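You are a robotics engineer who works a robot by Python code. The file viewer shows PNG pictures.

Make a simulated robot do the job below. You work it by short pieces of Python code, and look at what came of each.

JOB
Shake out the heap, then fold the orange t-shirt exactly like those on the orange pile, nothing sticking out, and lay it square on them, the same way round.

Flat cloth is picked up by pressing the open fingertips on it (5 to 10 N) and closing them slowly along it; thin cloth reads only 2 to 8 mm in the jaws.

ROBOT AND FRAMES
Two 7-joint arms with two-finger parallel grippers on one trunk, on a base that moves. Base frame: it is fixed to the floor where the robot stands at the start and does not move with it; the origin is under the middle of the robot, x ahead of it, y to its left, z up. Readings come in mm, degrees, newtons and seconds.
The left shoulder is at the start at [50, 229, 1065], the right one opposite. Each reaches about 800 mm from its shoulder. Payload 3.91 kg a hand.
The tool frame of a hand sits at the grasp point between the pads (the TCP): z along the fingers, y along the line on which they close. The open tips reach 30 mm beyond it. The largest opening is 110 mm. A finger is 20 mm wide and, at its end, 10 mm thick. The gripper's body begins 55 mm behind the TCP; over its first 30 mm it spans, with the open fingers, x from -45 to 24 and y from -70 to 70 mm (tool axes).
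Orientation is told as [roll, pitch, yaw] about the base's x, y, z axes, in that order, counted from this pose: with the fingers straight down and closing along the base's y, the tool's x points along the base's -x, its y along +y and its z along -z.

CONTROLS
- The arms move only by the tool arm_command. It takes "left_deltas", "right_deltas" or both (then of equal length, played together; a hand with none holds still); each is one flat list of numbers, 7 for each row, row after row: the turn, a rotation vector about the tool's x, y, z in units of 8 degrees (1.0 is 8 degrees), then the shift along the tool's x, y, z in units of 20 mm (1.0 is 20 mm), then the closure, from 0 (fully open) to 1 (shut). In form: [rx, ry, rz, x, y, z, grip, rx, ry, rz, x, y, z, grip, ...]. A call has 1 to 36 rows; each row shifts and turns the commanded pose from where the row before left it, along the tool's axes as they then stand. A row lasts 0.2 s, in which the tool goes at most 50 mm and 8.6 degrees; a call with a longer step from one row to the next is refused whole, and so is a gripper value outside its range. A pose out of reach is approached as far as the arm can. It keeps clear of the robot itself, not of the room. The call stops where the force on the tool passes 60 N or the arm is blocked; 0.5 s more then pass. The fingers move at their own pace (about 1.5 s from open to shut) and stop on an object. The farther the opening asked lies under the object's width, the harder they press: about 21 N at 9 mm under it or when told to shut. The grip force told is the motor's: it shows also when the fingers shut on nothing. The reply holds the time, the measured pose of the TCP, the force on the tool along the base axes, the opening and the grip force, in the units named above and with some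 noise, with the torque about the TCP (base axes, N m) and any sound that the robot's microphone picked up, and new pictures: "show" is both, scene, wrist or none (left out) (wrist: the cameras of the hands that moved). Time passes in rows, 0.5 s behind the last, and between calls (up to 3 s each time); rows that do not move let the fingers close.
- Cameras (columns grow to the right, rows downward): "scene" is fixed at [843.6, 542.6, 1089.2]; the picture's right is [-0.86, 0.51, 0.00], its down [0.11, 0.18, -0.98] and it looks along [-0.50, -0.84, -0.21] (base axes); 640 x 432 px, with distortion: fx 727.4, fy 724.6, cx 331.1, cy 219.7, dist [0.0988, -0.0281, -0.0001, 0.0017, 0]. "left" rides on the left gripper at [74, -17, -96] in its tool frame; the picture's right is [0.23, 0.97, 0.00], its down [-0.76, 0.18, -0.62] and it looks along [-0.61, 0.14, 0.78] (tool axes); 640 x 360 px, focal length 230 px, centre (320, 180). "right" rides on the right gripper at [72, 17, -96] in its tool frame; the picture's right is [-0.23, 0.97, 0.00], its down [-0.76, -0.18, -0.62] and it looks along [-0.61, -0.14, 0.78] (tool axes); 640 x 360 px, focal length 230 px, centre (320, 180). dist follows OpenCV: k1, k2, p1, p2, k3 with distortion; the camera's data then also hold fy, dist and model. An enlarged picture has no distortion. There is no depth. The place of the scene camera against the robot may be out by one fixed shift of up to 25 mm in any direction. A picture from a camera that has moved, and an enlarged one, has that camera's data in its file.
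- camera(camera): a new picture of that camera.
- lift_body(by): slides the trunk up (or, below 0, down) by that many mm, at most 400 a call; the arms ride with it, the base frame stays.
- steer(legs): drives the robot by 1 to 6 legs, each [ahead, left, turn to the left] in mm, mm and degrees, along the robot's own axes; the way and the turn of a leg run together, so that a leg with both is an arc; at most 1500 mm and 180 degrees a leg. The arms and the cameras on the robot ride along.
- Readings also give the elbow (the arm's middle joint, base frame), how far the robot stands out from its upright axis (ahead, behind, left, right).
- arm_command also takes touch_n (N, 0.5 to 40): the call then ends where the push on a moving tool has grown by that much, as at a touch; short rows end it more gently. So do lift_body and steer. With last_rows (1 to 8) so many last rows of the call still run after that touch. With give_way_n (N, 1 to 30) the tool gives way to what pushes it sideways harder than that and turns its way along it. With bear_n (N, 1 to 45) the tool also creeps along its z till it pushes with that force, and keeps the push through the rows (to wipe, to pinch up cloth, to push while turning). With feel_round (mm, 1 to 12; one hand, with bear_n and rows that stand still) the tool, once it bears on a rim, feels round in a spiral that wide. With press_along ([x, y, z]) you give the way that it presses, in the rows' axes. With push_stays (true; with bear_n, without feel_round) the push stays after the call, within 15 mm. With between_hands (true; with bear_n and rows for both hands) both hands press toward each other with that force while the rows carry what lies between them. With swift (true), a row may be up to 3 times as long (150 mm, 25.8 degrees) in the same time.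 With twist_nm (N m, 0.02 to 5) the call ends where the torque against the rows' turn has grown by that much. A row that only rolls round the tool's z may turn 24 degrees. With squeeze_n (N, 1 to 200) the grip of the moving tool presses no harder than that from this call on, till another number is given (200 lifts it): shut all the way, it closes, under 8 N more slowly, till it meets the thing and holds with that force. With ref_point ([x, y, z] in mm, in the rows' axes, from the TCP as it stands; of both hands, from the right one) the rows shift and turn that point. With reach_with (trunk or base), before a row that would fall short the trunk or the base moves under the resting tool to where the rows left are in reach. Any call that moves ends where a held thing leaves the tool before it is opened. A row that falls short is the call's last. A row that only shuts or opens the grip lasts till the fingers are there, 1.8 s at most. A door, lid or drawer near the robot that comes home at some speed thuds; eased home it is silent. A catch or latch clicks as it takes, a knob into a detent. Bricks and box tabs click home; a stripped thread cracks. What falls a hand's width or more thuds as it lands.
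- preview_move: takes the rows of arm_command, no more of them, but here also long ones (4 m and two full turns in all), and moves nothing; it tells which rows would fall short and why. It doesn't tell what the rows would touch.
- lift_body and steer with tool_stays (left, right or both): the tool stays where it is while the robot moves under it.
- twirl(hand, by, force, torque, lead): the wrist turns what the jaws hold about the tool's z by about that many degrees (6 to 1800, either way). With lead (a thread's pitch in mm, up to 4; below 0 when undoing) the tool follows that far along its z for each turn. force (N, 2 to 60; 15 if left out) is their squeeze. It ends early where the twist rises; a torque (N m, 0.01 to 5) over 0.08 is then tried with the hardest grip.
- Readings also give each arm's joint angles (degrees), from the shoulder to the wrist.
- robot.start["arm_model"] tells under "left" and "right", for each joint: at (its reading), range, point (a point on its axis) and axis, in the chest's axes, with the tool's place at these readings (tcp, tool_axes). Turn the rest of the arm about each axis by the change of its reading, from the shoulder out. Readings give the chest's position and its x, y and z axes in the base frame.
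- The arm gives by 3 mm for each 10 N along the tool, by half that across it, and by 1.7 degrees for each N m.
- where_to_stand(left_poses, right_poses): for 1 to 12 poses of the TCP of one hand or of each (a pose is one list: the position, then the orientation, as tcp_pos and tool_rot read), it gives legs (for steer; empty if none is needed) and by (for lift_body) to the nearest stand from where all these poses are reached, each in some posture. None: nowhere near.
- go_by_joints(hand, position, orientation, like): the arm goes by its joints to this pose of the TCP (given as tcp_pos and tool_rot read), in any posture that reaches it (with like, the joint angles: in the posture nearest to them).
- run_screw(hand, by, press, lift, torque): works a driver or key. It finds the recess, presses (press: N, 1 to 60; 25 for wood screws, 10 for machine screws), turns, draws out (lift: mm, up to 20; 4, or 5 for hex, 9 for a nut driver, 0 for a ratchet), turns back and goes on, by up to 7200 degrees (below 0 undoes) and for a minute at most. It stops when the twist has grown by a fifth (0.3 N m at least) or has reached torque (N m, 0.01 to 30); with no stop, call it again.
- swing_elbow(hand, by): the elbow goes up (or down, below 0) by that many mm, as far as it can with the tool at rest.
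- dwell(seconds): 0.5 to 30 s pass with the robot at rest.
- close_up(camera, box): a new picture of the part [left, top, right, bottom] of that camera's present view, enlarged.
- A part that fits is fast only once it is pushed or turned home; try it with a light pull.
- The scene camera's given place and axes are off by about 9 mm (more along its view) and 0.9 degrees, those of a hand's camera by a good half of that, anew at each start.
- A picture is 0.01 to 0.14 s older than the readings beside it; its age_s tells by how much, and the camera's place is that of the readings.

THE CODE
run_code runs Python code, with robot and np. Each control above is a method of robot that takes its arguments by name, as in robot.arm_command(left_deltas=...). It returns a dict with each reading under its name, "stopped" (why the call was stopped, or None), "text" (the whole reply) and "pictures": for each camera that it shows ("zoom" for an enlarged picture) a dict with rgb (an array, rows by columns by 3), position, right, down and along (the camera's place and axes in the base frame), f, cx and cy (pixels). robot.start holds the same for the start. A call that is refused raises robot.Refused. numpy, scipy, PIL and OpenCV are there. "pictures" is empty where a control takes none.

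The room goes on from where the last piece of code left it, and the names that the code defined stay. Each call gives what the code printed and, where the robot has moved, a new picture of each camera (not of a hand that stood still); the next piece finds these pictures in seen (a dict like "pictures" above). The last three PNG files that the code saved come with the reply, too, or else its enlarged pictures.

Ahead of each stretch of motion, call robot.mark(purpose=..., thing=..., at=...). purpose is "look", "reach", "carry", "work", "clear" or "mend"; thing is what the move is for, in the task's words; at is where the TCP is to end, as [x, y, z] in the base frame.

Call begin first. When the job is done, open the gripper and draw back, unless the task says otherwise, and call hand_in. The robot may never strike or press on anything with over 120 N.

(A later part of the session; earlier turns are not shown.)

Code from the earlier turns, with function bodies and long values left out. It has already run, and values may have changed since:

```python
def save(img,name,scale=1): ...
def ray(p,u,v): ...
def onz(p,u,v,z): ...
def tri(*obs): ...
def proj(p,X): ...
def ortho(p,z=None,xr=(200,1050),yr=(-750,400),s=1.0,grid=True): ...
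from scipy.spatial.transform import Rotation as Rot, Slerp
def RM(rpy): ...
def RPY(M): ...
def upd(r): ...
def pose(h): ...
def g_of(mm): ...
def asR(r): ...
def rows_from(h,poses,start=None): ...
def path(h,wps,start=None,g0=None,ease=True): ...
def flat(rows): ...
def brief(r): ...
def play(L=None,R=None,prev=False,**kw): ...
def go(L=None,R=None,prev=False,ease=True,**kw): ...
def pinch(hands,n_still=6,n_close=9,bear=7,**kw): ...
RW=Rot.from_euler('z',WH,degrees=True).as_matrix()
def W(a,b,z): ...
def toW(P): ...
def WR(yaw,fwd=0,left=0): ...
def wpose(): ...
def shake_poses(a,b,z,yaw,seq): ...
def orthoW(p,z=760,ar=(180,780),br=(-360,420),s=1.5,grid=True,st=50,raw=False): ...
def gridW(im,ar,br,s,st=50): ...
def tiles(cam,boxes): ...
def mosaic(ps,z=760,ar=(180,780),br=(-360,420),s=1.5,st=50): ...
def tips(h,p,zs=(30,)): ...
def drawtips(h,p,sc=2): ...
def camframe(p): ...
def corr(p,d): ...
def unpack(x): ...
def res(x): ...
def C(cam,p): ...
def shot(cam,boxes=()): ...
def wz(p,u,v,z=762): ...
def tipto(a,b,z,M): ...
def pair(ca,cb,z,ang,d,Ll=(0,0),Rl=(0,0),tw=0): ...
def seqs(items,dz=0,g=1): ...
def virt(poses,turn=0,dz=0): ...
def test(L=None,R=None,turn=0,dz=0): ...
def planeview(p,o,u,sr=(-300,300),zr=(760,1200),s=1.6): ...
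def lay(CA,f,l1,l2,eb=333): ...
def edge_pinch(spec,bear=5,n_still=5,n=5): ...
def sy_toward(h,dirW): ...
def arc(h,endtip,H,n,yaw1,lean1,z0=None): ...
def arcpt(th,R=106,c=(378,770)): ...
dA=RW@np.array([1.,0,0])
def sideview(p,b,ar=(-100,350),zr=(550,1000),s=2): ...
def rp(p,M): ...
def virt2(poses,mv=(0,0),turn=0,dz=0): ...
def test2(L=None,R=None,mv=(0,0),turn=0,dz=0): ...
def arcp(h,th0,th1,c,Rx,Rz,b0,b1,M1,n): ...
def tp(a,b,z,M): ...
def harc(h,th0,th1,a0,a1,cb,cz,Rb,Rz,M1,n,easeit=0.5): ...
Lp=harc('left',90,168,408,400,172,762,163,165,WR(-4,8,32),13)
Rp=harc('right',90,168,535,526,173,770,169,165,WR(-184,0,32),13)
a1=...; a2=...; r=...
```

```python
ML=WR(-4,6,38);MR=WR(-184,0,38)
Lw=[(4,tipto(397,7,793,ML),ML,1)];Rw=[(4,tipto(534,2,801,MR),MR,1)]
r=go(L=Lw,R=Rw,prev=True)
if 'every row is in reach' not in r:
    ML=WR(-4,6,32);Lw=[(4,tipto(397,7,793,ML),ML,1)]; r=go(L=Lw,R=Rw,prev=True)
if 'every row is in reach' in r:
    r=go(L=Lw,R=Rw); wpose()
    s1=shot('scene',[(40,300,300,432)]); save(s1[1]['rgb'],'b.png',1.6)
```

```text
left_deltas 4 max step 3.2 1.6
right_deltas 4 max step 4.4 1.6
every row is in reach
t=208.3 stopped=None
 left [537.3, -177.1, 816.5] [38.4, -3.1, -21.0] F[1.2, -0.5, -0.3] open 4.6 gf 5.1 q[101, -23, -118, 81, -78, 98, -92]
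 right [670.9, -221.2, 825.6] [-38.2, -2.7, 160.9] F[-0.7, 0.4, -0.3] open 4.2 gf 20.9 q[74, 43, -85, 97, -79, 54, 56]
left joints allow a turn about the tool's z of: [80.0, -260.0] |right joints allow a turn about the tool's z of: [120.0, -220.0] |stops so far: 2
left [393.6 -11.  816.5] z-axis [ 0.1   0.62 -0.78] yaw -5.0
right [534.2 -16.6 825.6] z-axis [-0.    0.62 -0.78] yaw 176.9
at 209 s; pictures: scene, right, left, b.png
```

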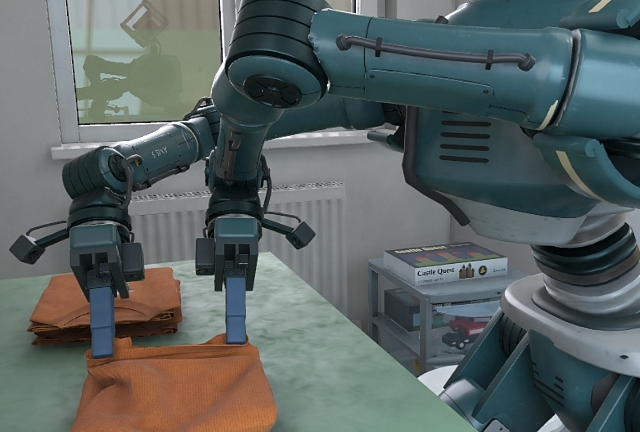

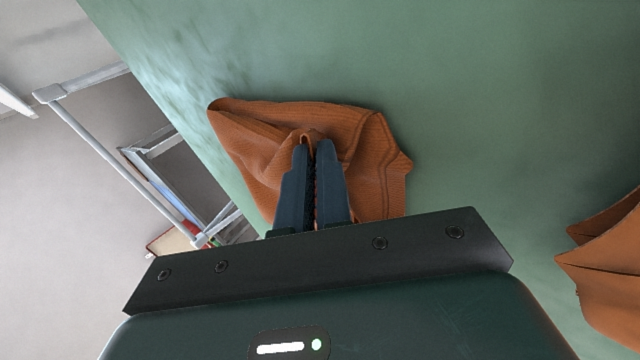

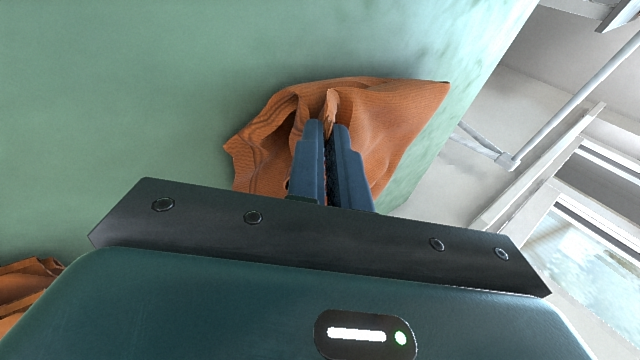

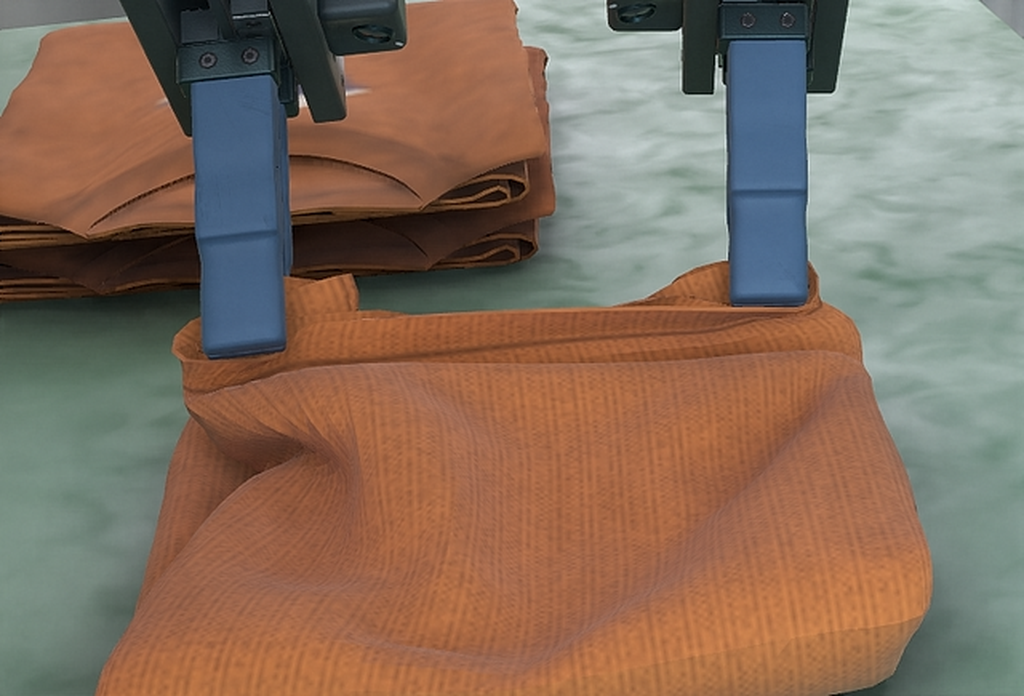

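```python
pl,Ml=pose('left');pr,Mr=pose('right')
dB=RW@np.array([0,1.,0])
Lw=[(3,pl+1.5*dA-3*dB+[0,0,1],Ml,g_of(18)),(8,pl+1.5*dA-3*dB-42*Ml[:,2]+[0,0,3],Ml,g_of(20)),(11,W(390,-10,900),WR(5,4,22),g_of(50)),(19,W(350,200,985),WR(10,0,0),0)]
Rw=[(3,pr-2.5*dA-3*dB+[0,0,1],Mr,g_of(18)),(8,pr-2.5*dA-3*dB-42*Mr[:,2]+[0,0,3],Mr,g_of(20)),(11,W(540,-20,910),WR(-184,0,22),g_of(50)),(19,W(510,45,985),WR(-184,0,0),0)]
r=go(L=Lw,R=Rw,prev=True)
if 'every row is in reach' in r:
    robot.mark(purpose='clear',thing='orange t-shirt: hem',at=W(510,45,985).tolist())
    r=go(L=Lw,R=Rw); wpose()
    a1=shot('left',[(60,0,380,180)]);a2=shot('right',[(170,0,470,169)]); s1=shot('scene',[(40,300,300,432)])
    save(np.hstack([mosaic(a1,z=775,ar=(340,620),br=(-70,230),s=2.2,st=10),mosaic(a2,z=775,ar=(340,620),br=(-70,230),s=2.2,st=10)]),'a.png')
    save(s1[1]['rgb'],'b.png',1.6)
```

```text
left_deltas 19 max step 39.3 6.2
right_deltas 19 max step 21.6 5.4
every row is in reach
t=214.0 stopped=None
 left [554.0, 38.1, 984.5] [-0.2, -0.1, -6.3] F[0.8, -0.3, 0.0] open 110.0 gf 0.0 q[108, 49, -85, 128, -69, 96, -94]
 right [664.6, -155.1, 984.6] [-0.1, 0.2, 160.3] F[0.2, -0.3, -0.3] open 109.8 gf 0.0 q[105, 14, -90, 84, -76, 95, 79]
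left joints allow a turn about the tool's z of: [80.0, -290.0] |right joints allow a turn about the tool's z of: [120.0, -250.0] |stops so far: 2
left [350.3 200.4 984.5] z-axis [ 0. -0. -1.] yaw 9.7
right [509.9  45.2 984.6] z-axis [ 0.  0. -1.] yaw 176.3
at 214 s; pictures: scene, right, left, a.png, b.png
```

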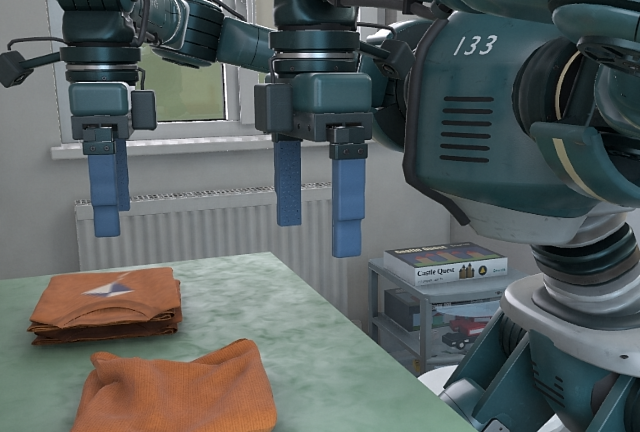

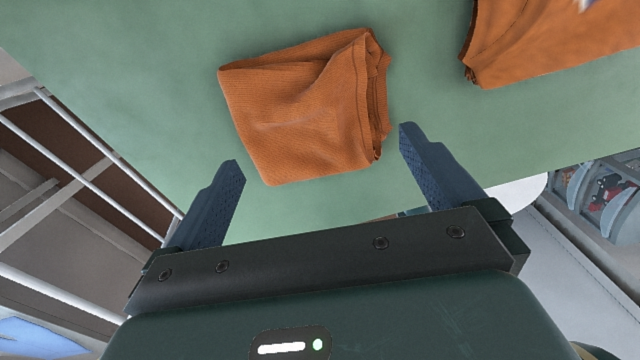

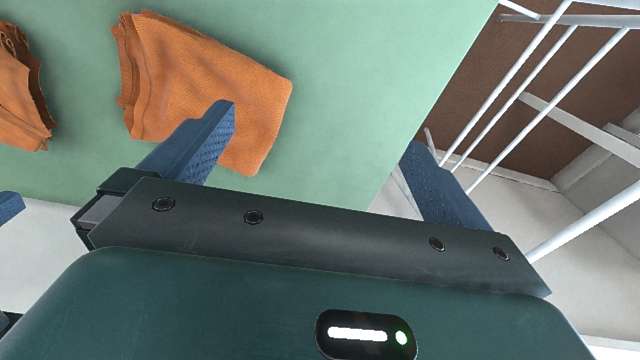

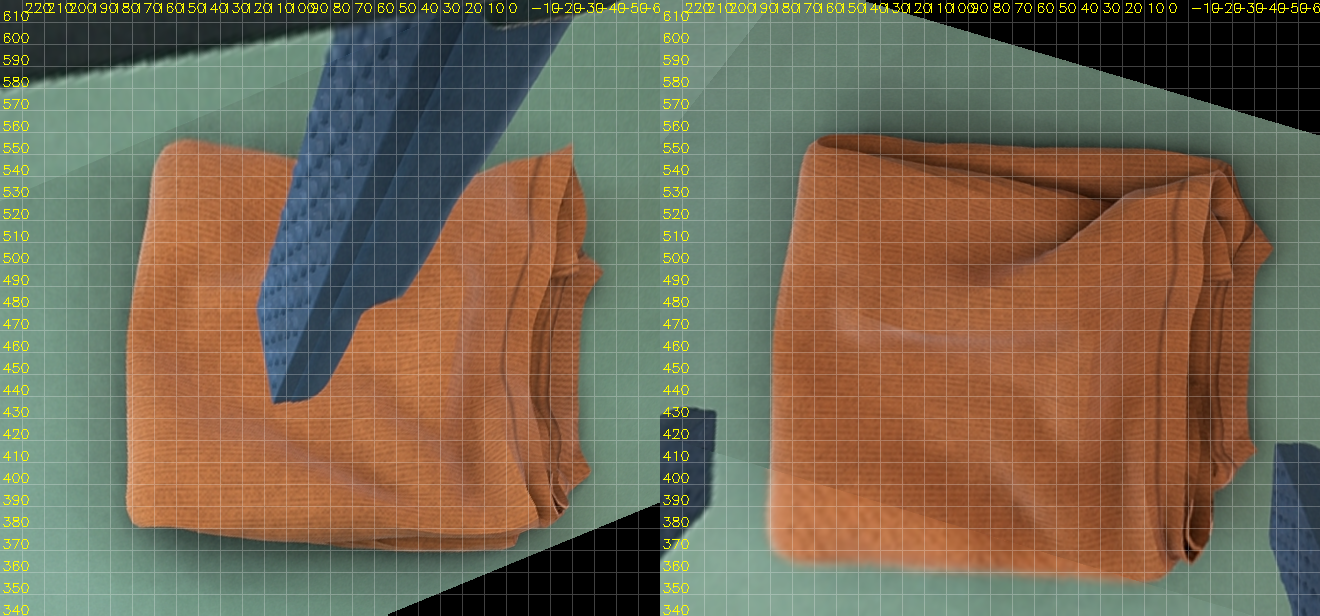

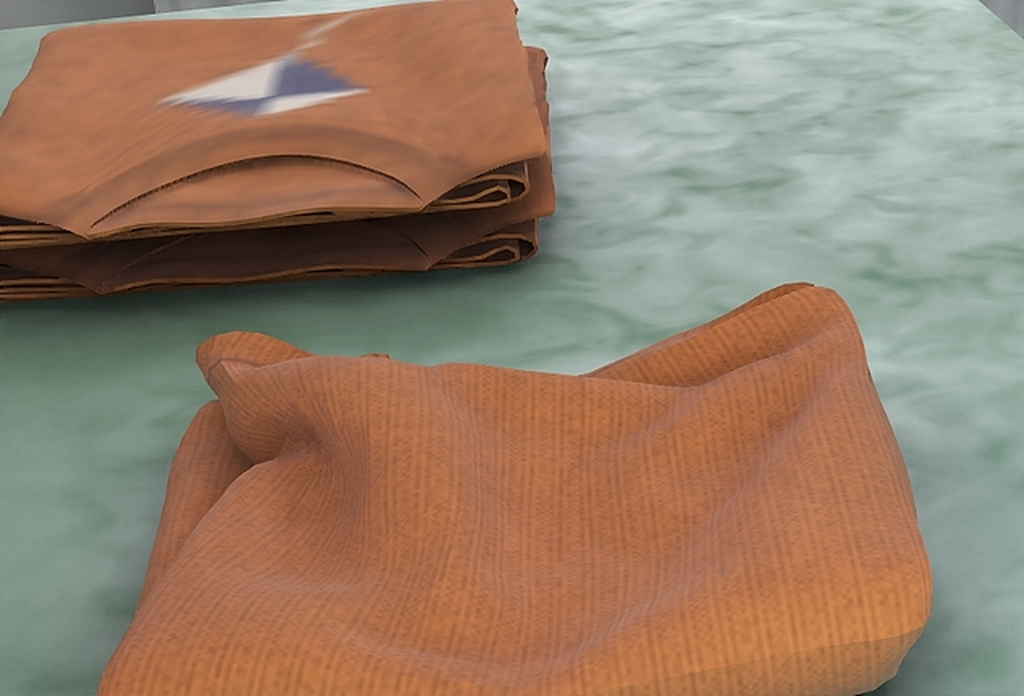

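```python
V18=dict(seen); m18l=a1;m18r=a2
MRg=WR(-183,0,-5)
Rw=[(6,tipto(470,160,850,MRg),MRg,g_of(50)),(9,tipto(469,163,805,MRg),MRg,g_of(48))]
t_=test(None,path('right',Rw+[(11,tipto(469,163,770,MRg),MRg,1)])); print(t_)
if t_=='every row is in reach':
    robot.mark(purpose='reach',thing='folded orange t-shirt: middle of its fold',at=tipto(469,163,772,MRg).tolist())
    r=go(R=Rw); wpose()
    a2=shot('right',[(170,0,500,186)]); save(a2[1]['rgb'],'a.png',1.7)
    save(mosaic(a2,z=772,ar=(360,600),br=(40,240),s=4,st=10),'b.png')
```

```text
every row is in reach
t=216.3 stopped=None
 left [554.4, 38.0, 984.4] [-0.2, -0.1, -6.2] F[0.3, -0.3, 0.1] open 110.0 gf 0.1 q[108, 49, -85, 128, -69, 96, -94]
 right [658.4, -28.7, 834.7] [5.2, 0.3, 161.0] F[-0.1, -0.3, 0.0] open 46.9 gf 0.0 q[92, -10, -101, 68, -84, 86, 86]
right joints allow a turn about the tool's z of: [90.0, -250.0] |stops so far: 2
left [350.7 200.4 984.4] z-axis [ 0. -0. -1.] yaw 9.8
right [469.1 165.  834.7] z-axis [ 0.   -0.09 -1.  ] yaw 177.0
at 216 s; pictures: scene, right, a.png, b.png
```

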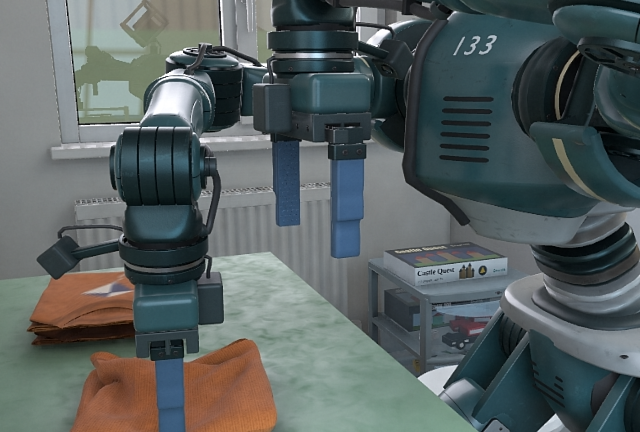

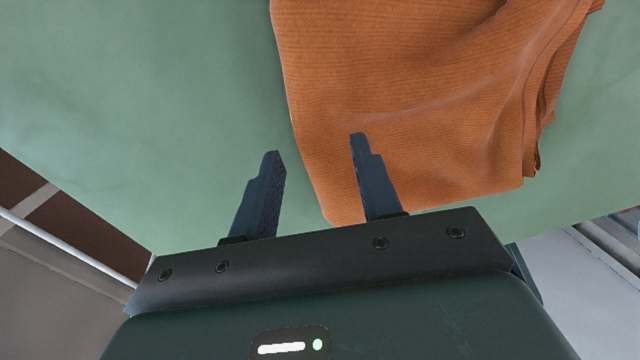

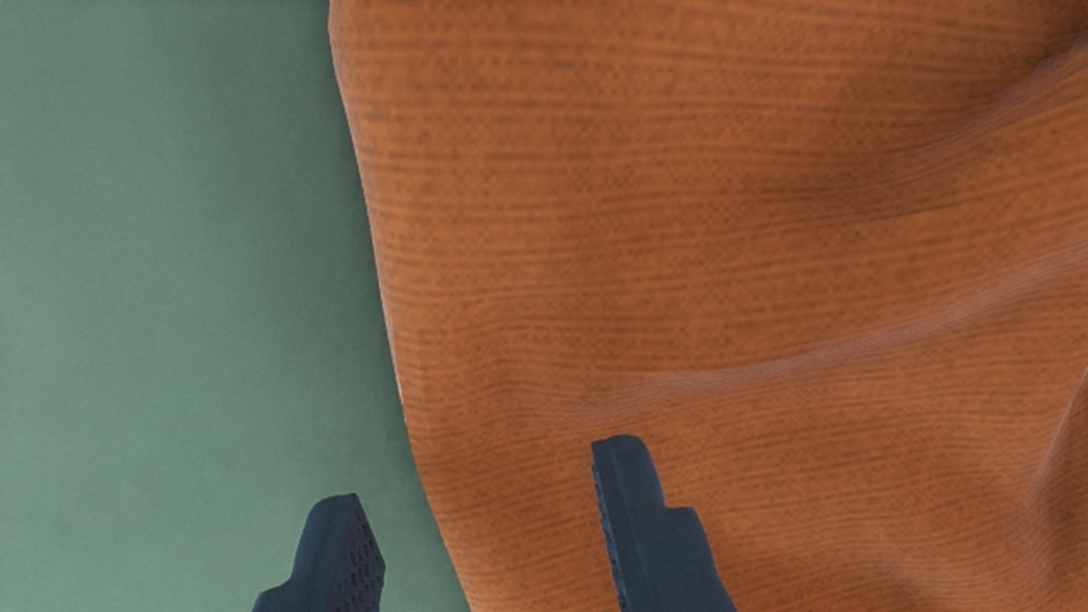

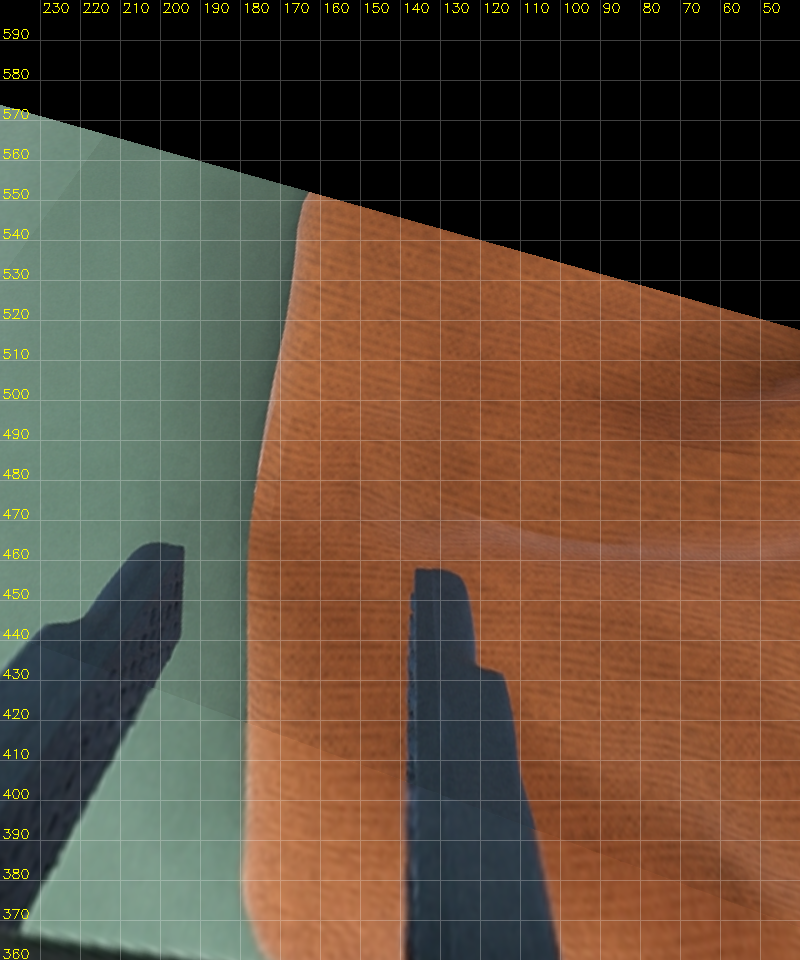

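```python
MRg=WR(-183,0,-2)
r=go(R=[(5,tipto(468.5,166,774,MRg),MRg,g_of(48))])
r=edge_pinch({'right':(48,sy_toward('right',(0,-1)),0)},bear=5,n_still=5,n=6)
a2=shot('right',[(170,0,500,186)]); save(a2[1]['rgb'],'a.png',1.7)
s1=shot('scene',[(40,300,300,432)]); save(s1[1]['rgb'],'b.png',1.6)
```

```text
t=217.8 stopped=None
 left [554.4, 38.1, 984.4] [-0.2, -0.1, -6.2] F[0.1, -0.2, -0.1] open 110.0 gf 0.1 q[108, 49, -85, 128, -69, 96, -94]
 right [658.4, -26.0, 803.7] [2.0, -0.1, 160.8] F[-0.1, -0.4, 0.0] open 46.9 gf 0.0 q[89, -9, -102, 69, -87, 80, 86]
right joints allow a turn about the tool's z of: [80.0, -250.0] |stops so far: 2
t=221.1 stopped=None
 left [554.0, 38.0, 984.7] [-0.2, -0.1, -6.2] F[0.1, -0.3, 0.0] open 110.0 gf 0.1 q[108, 49, -85, 128, -69, 96, -94]
 right [651.5, -46.2, 797.9] [1.7, 0.2, 160.8] F[0.6, 0.4, 6.4] open 4.1 gf 20.6 q[89, -4, -103, 75, -88, 79, 88]
right joints allow a turn about the tool's z of: [80.0, -260.0] |stops so far: 2
left [350.4 200.3 984.7] z-axis [ 0. -0. -1.] yaw 9.8
right [467.3 146.3 797.9] z-axis [ 0.   -0.03 -1.  ] yaw 176.8
at 221 s; pictures: scene, right, a.png, b.png
```

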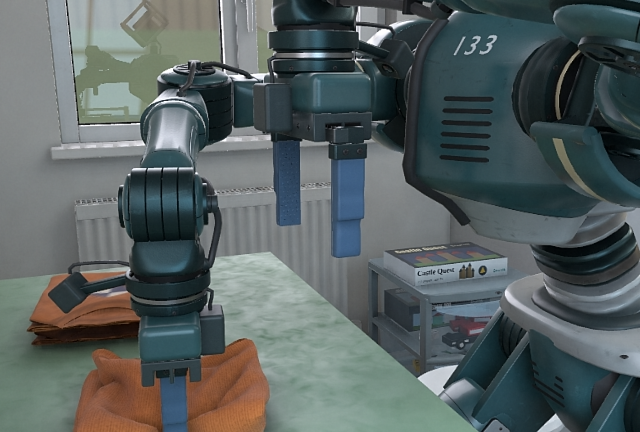

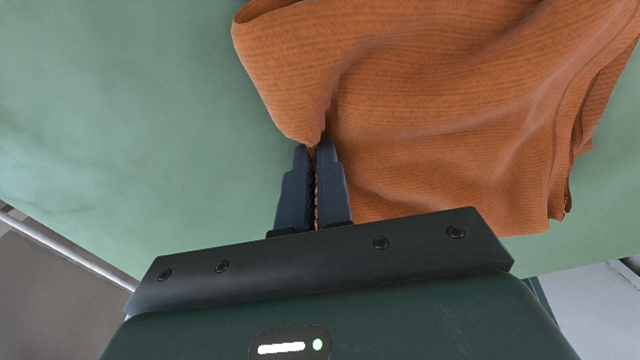

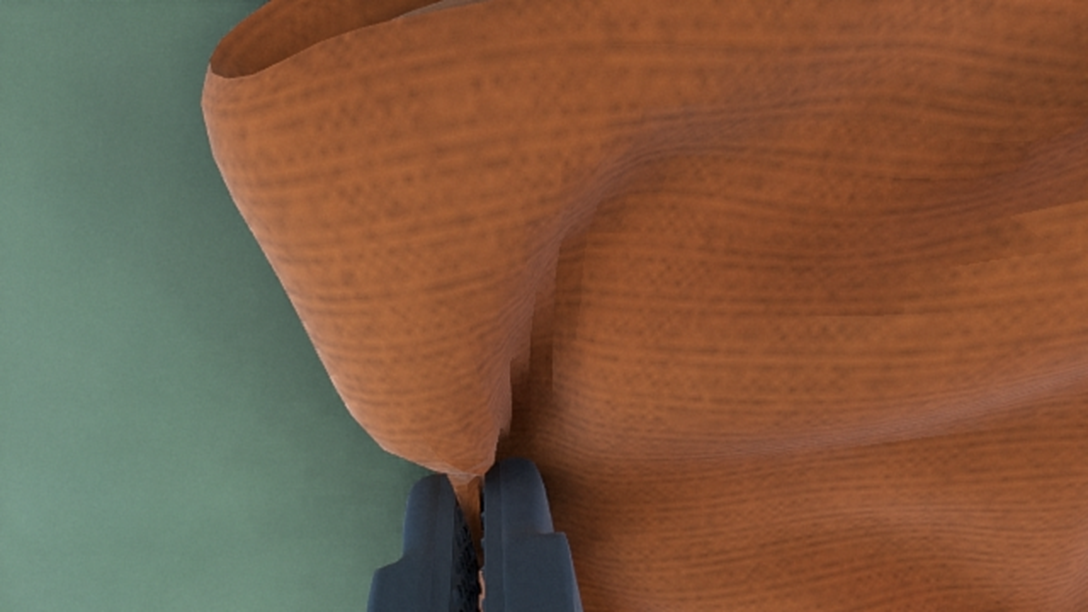

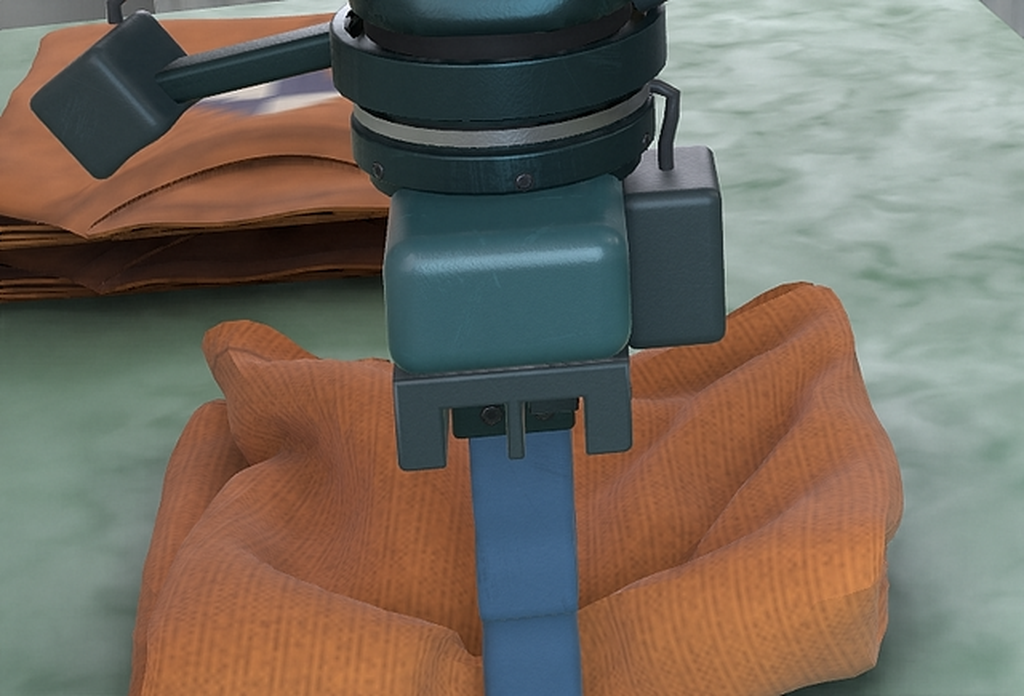

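```python
M1=WR(-183,0,0)
Rw=[(3,tipto(467,142,795,M1),M1,1),(9,tipto(466,100,875,M1),M1,1)]
r=go(R=Rw,prev=True)
if 'every row is in reach' in r:
    robot.mark(purpose='carry',thing='folded orange t-shirt: turn over onto the pile',at=W(531,-335,835).tolist())
    r=go(R=Rw); wpose()
    s1=shot('scene',[(20,240,330,432)]); save(s1[1]['rgb'],'a.png',1.6)
    a1=shot('left',[(60,0,380,180)]); save(a1[1]['rgb'],'b.png',1.6)
```

```text
right_deltas 9 max step 20.3 0.6
every row is in reach
t=223.3 stopped=None
 left [554.2, 38.0, 984.6] [-0.2, -0.1, -6.2] F[0.2, 0.0, 0.0] open 110.0 gf 0.0 q[108, 49, -85, 128, -69, 96, -94]
 right [637.9, -91.7, 902.9] [0.0, -0.2, 161.1] F[0.0, -0.4, -0.8] open 4.1 gf 20.7 q[99, 7, -95, 88, -81, 86, 88]
right joints allow a turn about the tool's z of: [120.0, -260.0] |stops so far: 2
left [350.5 200.4 984.6] z-axis [ 0. -0. -1.] yaw 9.8
right [466.8  98.8 902.9] z-axis [-0.  0. -1.] yaw 177.1
at 223 s; pictures: scene, right, a.png, b.png
```

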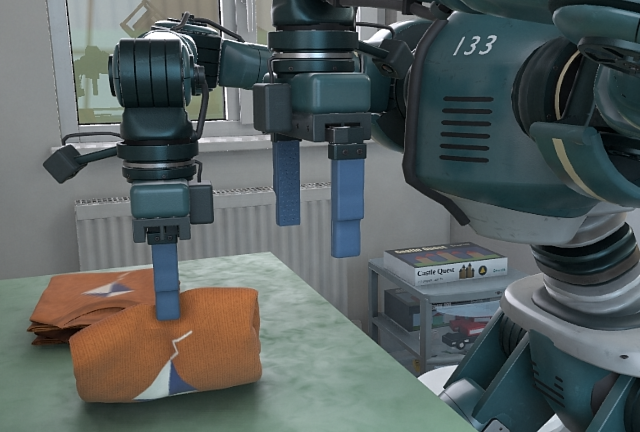

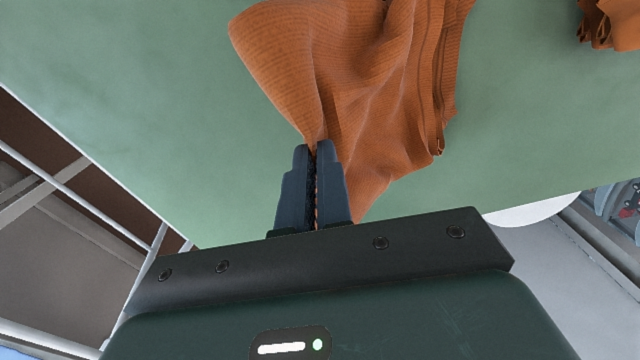

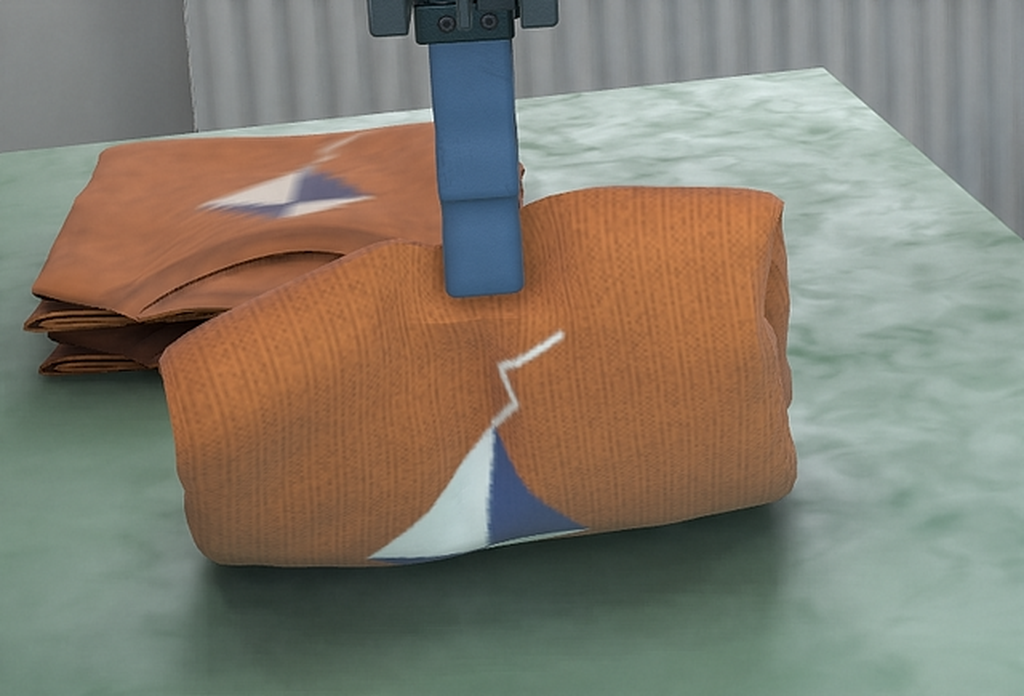

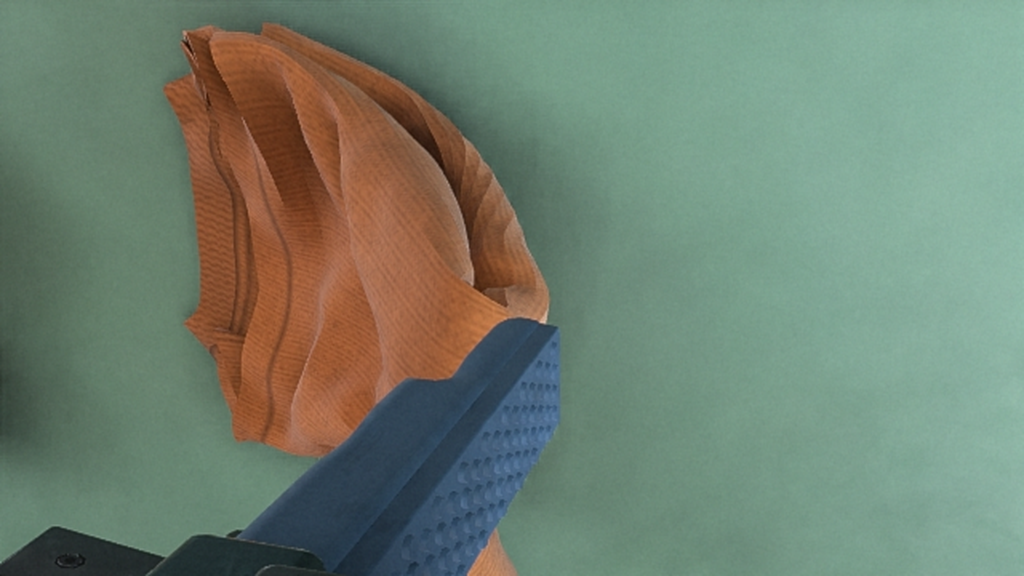

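```python
M1=WR(-182,0,4)
Rw=[(6,tipto(478,30,955,WR(-183,0,0)),WR(-183,0,0),1),(13,tipto(531,-30,980,M1),M1,1)]
r=go(R=Rw,prev=True)
if 'every row is in reach' in r:
    r=go(R=Rw); wpose()
    s1=shot('scene',[(0,190,300,392)]); save(s1[1]['rgb'],'a.png',1.6)
    a1=shot('left',[(0,40,260,220)]); save(a1[1]['rgb'],'b.png',1.6)
    a2=shot('right',[(160,0,480,200)]); save(a2[1]['rgb'],'c.png',1.6)
```

```text
right_deltas 13 max step 24.3 0.6
every row is in reach
t=226.2 stopped=None
 left [554.2, 38.1, 984.6] [-0.2, -0.1, -6.2] F[0.2, 0.0, -0.1] open 110.0 gf 0.0 q[108, 49, -85, 128, -69, 96, -94]
 right [663.1, -234.2, 1010.5] [-3.6, 0.0, 161.7] F[0.2, 0.0, -0.7] open 4.1 gf 21.1 q[106, 27, -88, 88, -74, 96, 70]
right joints allow a turn about the tool's z of: [130.0, -240.0] |stops so far: 2
left [350.5 200.5 984.6] z-axis [ 0. -0. -1.] yaw 9.8
right [ 530.3  -31.3 1010.5] z-axis [ 0.    0.06 -1.  ] yaw 177.7
at 227 s; pictures: scene, right, a.png, b.png, c.png
```

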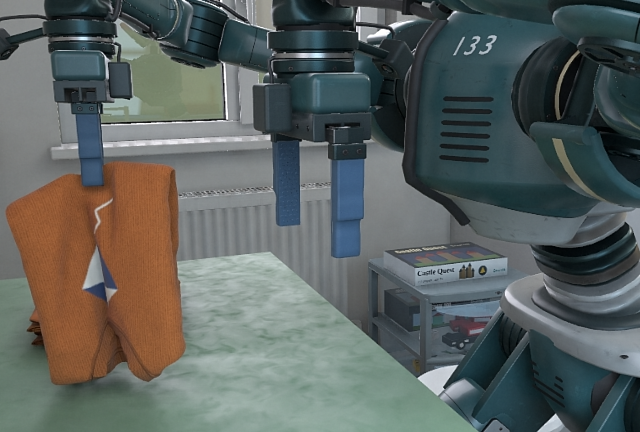

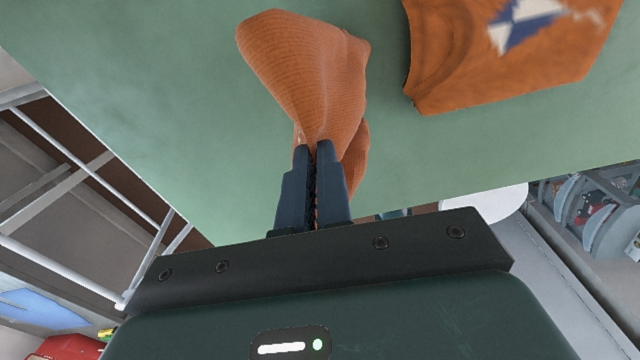

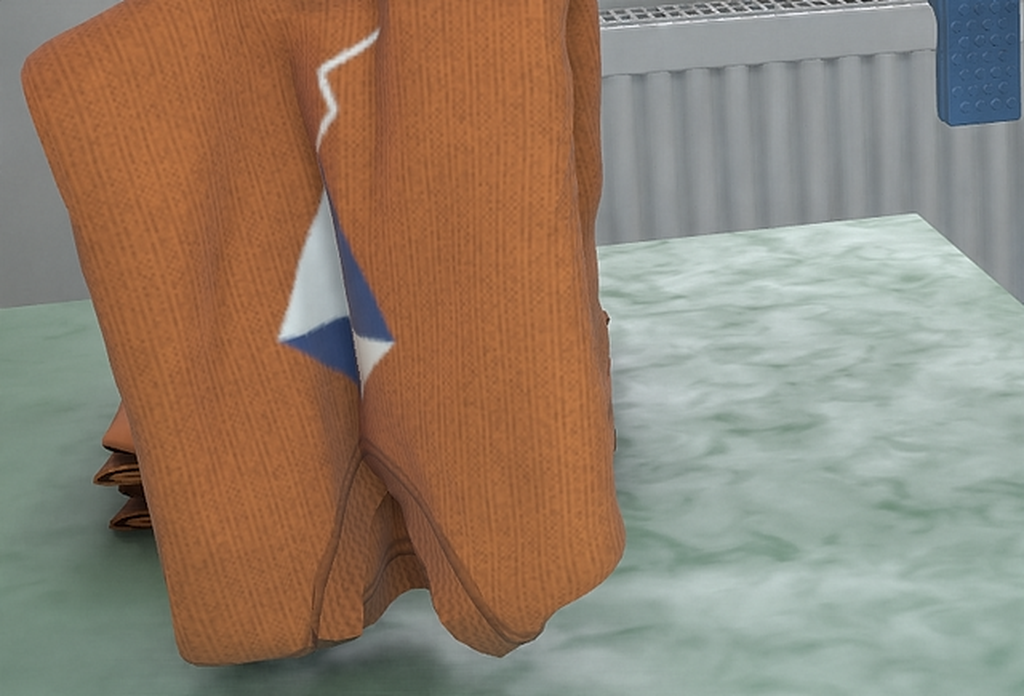

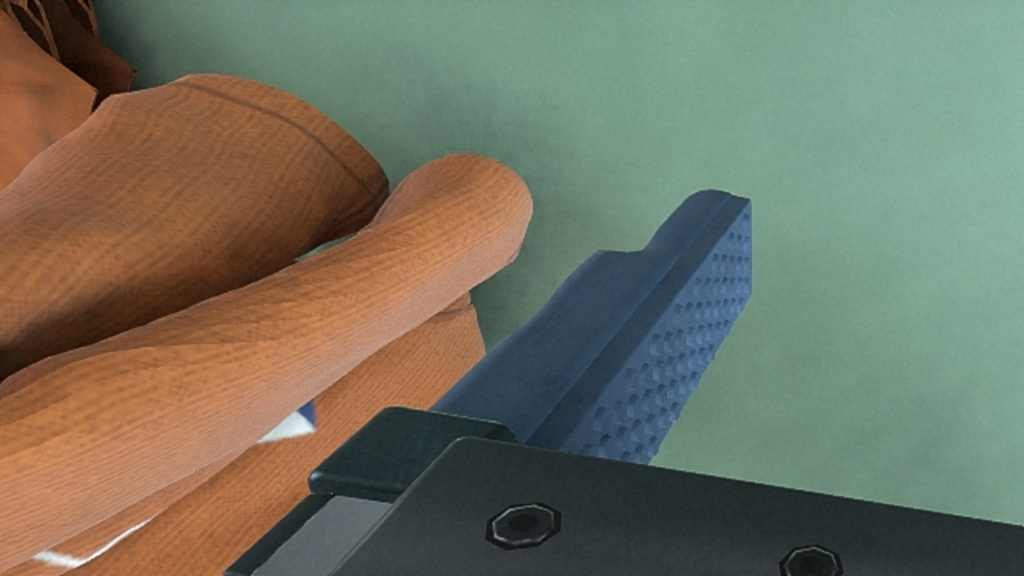

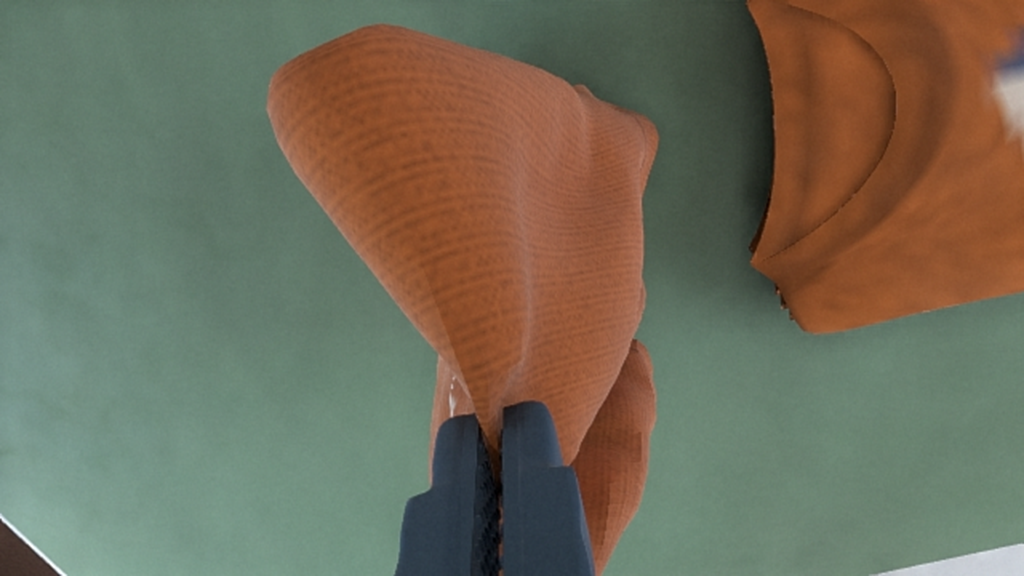

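```python
print(wpose())
ps=shot('scene',[[120,120,520,390]])
save(ps[1]['rgb'],'s1.png',1.5)
```

```text
left [350.5 200.5 984.6] z-axis [ 0. -0. -1.] yaw 9.8
right [ 530.3  -31.3 1010.5] z-axis [ 0.    0.06 -1.  ] yaw 177.7
None
at 227 s; pictures: s1.png
```

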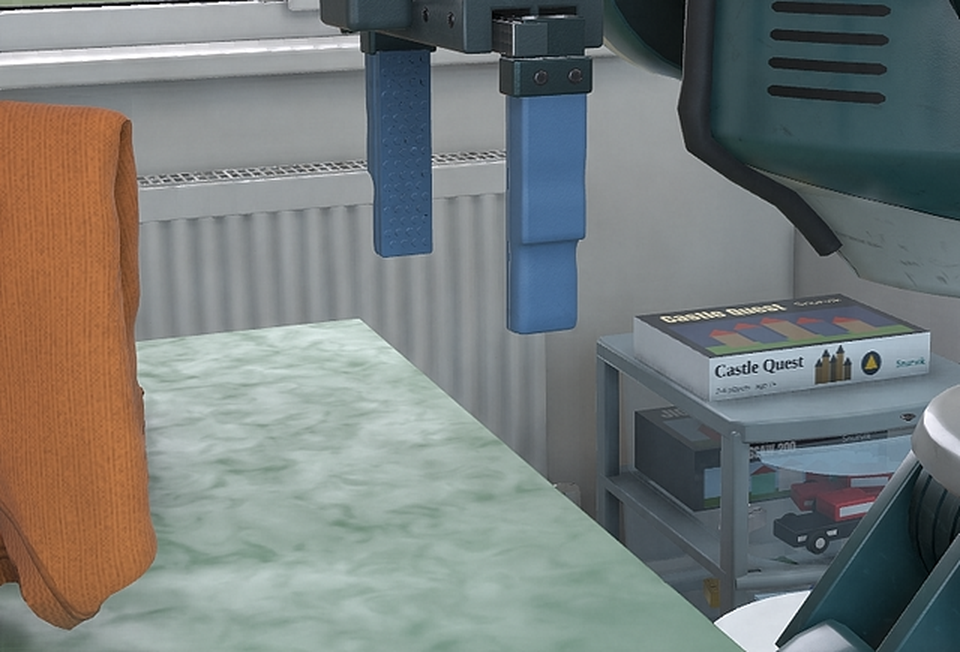

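```python
ps=shot('scene',[[0,130,330,410]])
save(ps[0]['rgb'],'s0.png',1.5)
save(ps[1]['rgb'],'s1.png',1.5)
pl=shot('left'); pr=shot('right')
save(np.vstack([pl[0]['rgb'],pr[0]['rgb']]),'h.png',1.5)
```

```text
at 227 s; pictures: s0.png, s1.png, h.png
```

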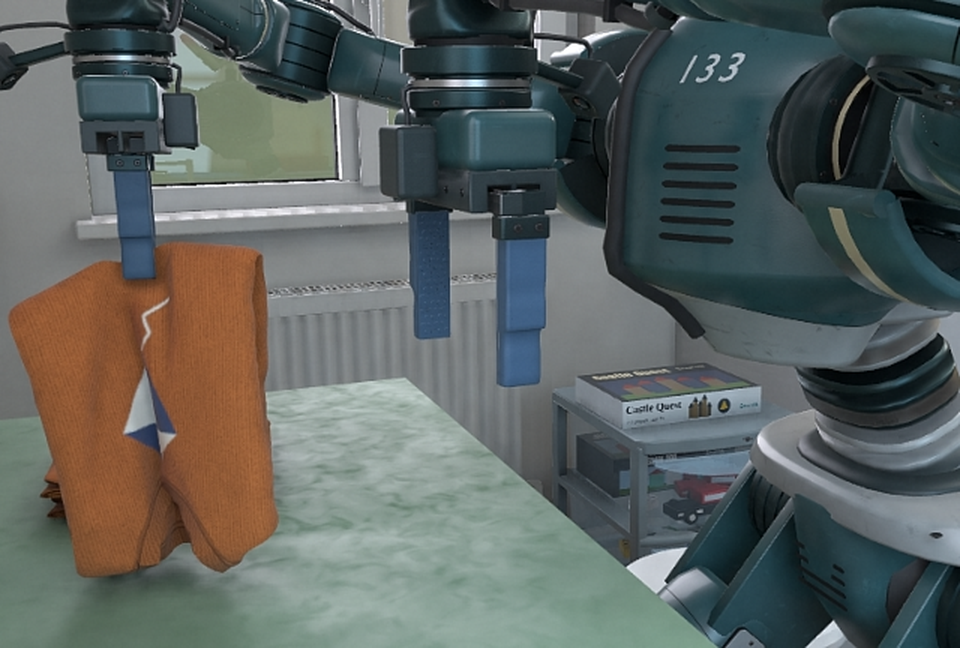

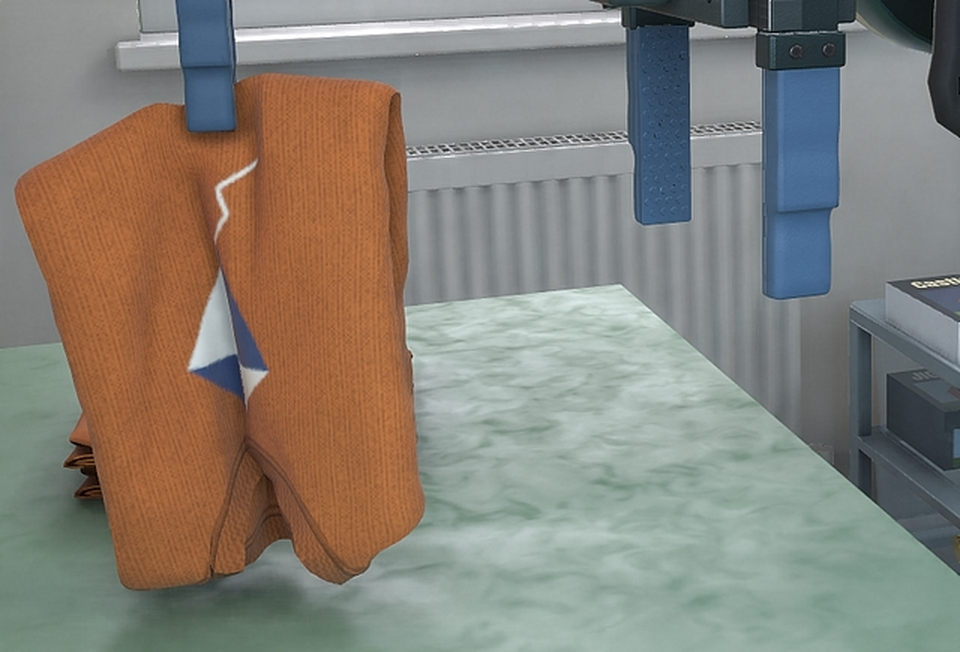

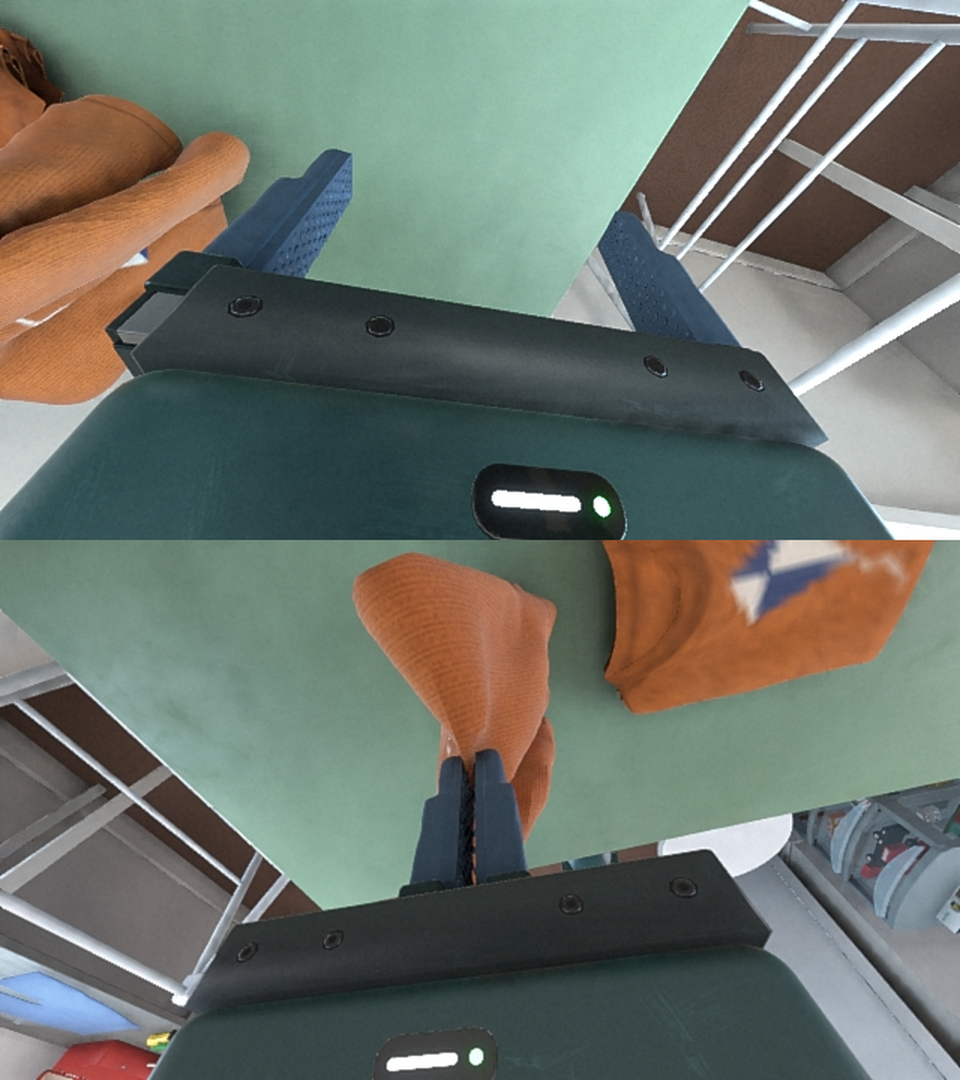

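```python
z=ps[1]
def onb(p,u,v,b):
    o,d=ray(p,u,v); ow=toW(o); dw=RW.T@d
    return (ow+dw*(b-ow[1])/dw[1]).round(1)
pts={'tip':(211,131),'kite_top':(221,265),'kite_c':(240,360),'neck':(247,440),'far_collar':(212,578),'far_sh':(125,585),'near_collar':(342,582),'near_sh':(424,510),'far_fold':(15,185),'near_fold':(400,92),'hem':(280,540)}
for k,(u,v) in pts.items():
    print(k,[onb(z,u/1.5,v/1.5,b).tolist() for b in(-50,-25,0)])
print(toW(z['position']))
L=pl[0]
for k,(u,v) in {'near_sh':(245,150),'hem':(150,105),'hem2':(180,150)}.items():
    o,d=ray(L,u/1.5,v/1.5); print(k,toW(o).round(1),(RW.T@d).round(2),[wz(L,u/1.5,v/1.5,zz).tolist() for zz in (780,800,820)])
R_=pr[0]
for k,(u,v) in {'far_fold':(355,585-540),'far_b':(555,610-540),'near':(552,730-540)}.items():
    print(k,[wz(R_,u/1.5,v/1.5,zz).tolist() for zz in (790,820,970)])
```

```text
tip [[535.7, -50.0, 967.7], [534.1, -25.0, 971.5], [532.6, 0.0, 975.4]]
kite_top [[535.5, -50.0, 904.1], [533.9, -25.0, 910.0], [532.4, 0.0, 915.8]]
kite_c [[529.9, -50.0, 857.4], [528.6, -25.0, 864.7], [527.2, 0.0, 871.9]]
neck [[529.3, -50.0, 817.3], [527.9, -25.0, 825.9], [526.6, 0.0, 834.4]]
far_collar [[549.9, -50.0, 748.8], [547.9, -25.0, 759.5], [545.9, 0.0, 770.1]]
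far_sh [[589.6, -50.0, 749.9], [586.4, -25.0, 760.5], [583.2, 0.0, 771.1]]
near_collar [[489.1, -50.0, 739.6], [489.0, -25.0, 750.5], [488.8, 0.0, 761.4]]
near_sh [[447.7, -50.0, 773.1], [448.9, -25.0, 783.0], [450.0, 0.0, 792.9]]
far_fold [[621.3, -50.0, 946.8], [617.1, -25.0, 951.4], [612.9, 0.0, 955.9]]
near_fold [[449.7, -50.0, 982.4], [450.8, -25.0, 985.9], [451.9, 0.0, 989.3]]
hem [[517.2, -50.0, 764.9], [516.2, -25.0, 775.0], [515.2, 0.0, 785.1]]
[ 484.98007482  761.2937087  1093.61299294]
near_sh [ 287.9  173.1 1083.4] [ 0.47 -0.4  -0.79] [[467.8, 19.4, 780.0], [456.0, 29.5, 800.0], [444.1, 39.7, 820.0]]
hem [ 287.9  173.1 1083.4] [ 0.41 -0.54 -0.73] [[457.7, -52.5, 780.0], [446.5, -37.6, 800.0], [435.3, -22.7, 820.0]]
hem2 [ 287.9  173.1 1083.4] [ 0.48 -0.49 -0.72] [[490.1, -34.1, 780.0], [476.8, -20.4, 800.0], [463.4, -6.8, 820.0]]
far_fold [[604.5, 61.0, 790.0], [604.7, 49.8, 820.0], [605.6, -5.9, 970.0]]
far_b [[547.5, -88.7, 790.0], [553.0, -85.8, 820.0], [580.7, -71.3, 970.0]]
near [[444.1, -72.4, 790.0], [459.3, -71.0, 820.0], [535.5, -64.2, 970.0]]
at 227 s; pictures: none, as the robot has not moved
```

```python
pr=shot('right',[[380,0,640,146],[220,0,480,270]])
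save(pr[1]['rgb'],'r1.png',1.5); save(pr[2]['rgb'],'r2.png',1.5)
save(mosaic([pr[0]],z=789,ar=(400,660),br=(-400,-80),s=3,st=20),'m.png')
```

```text
at 227 s; pictures: r1.png, r2.png, m.png
```

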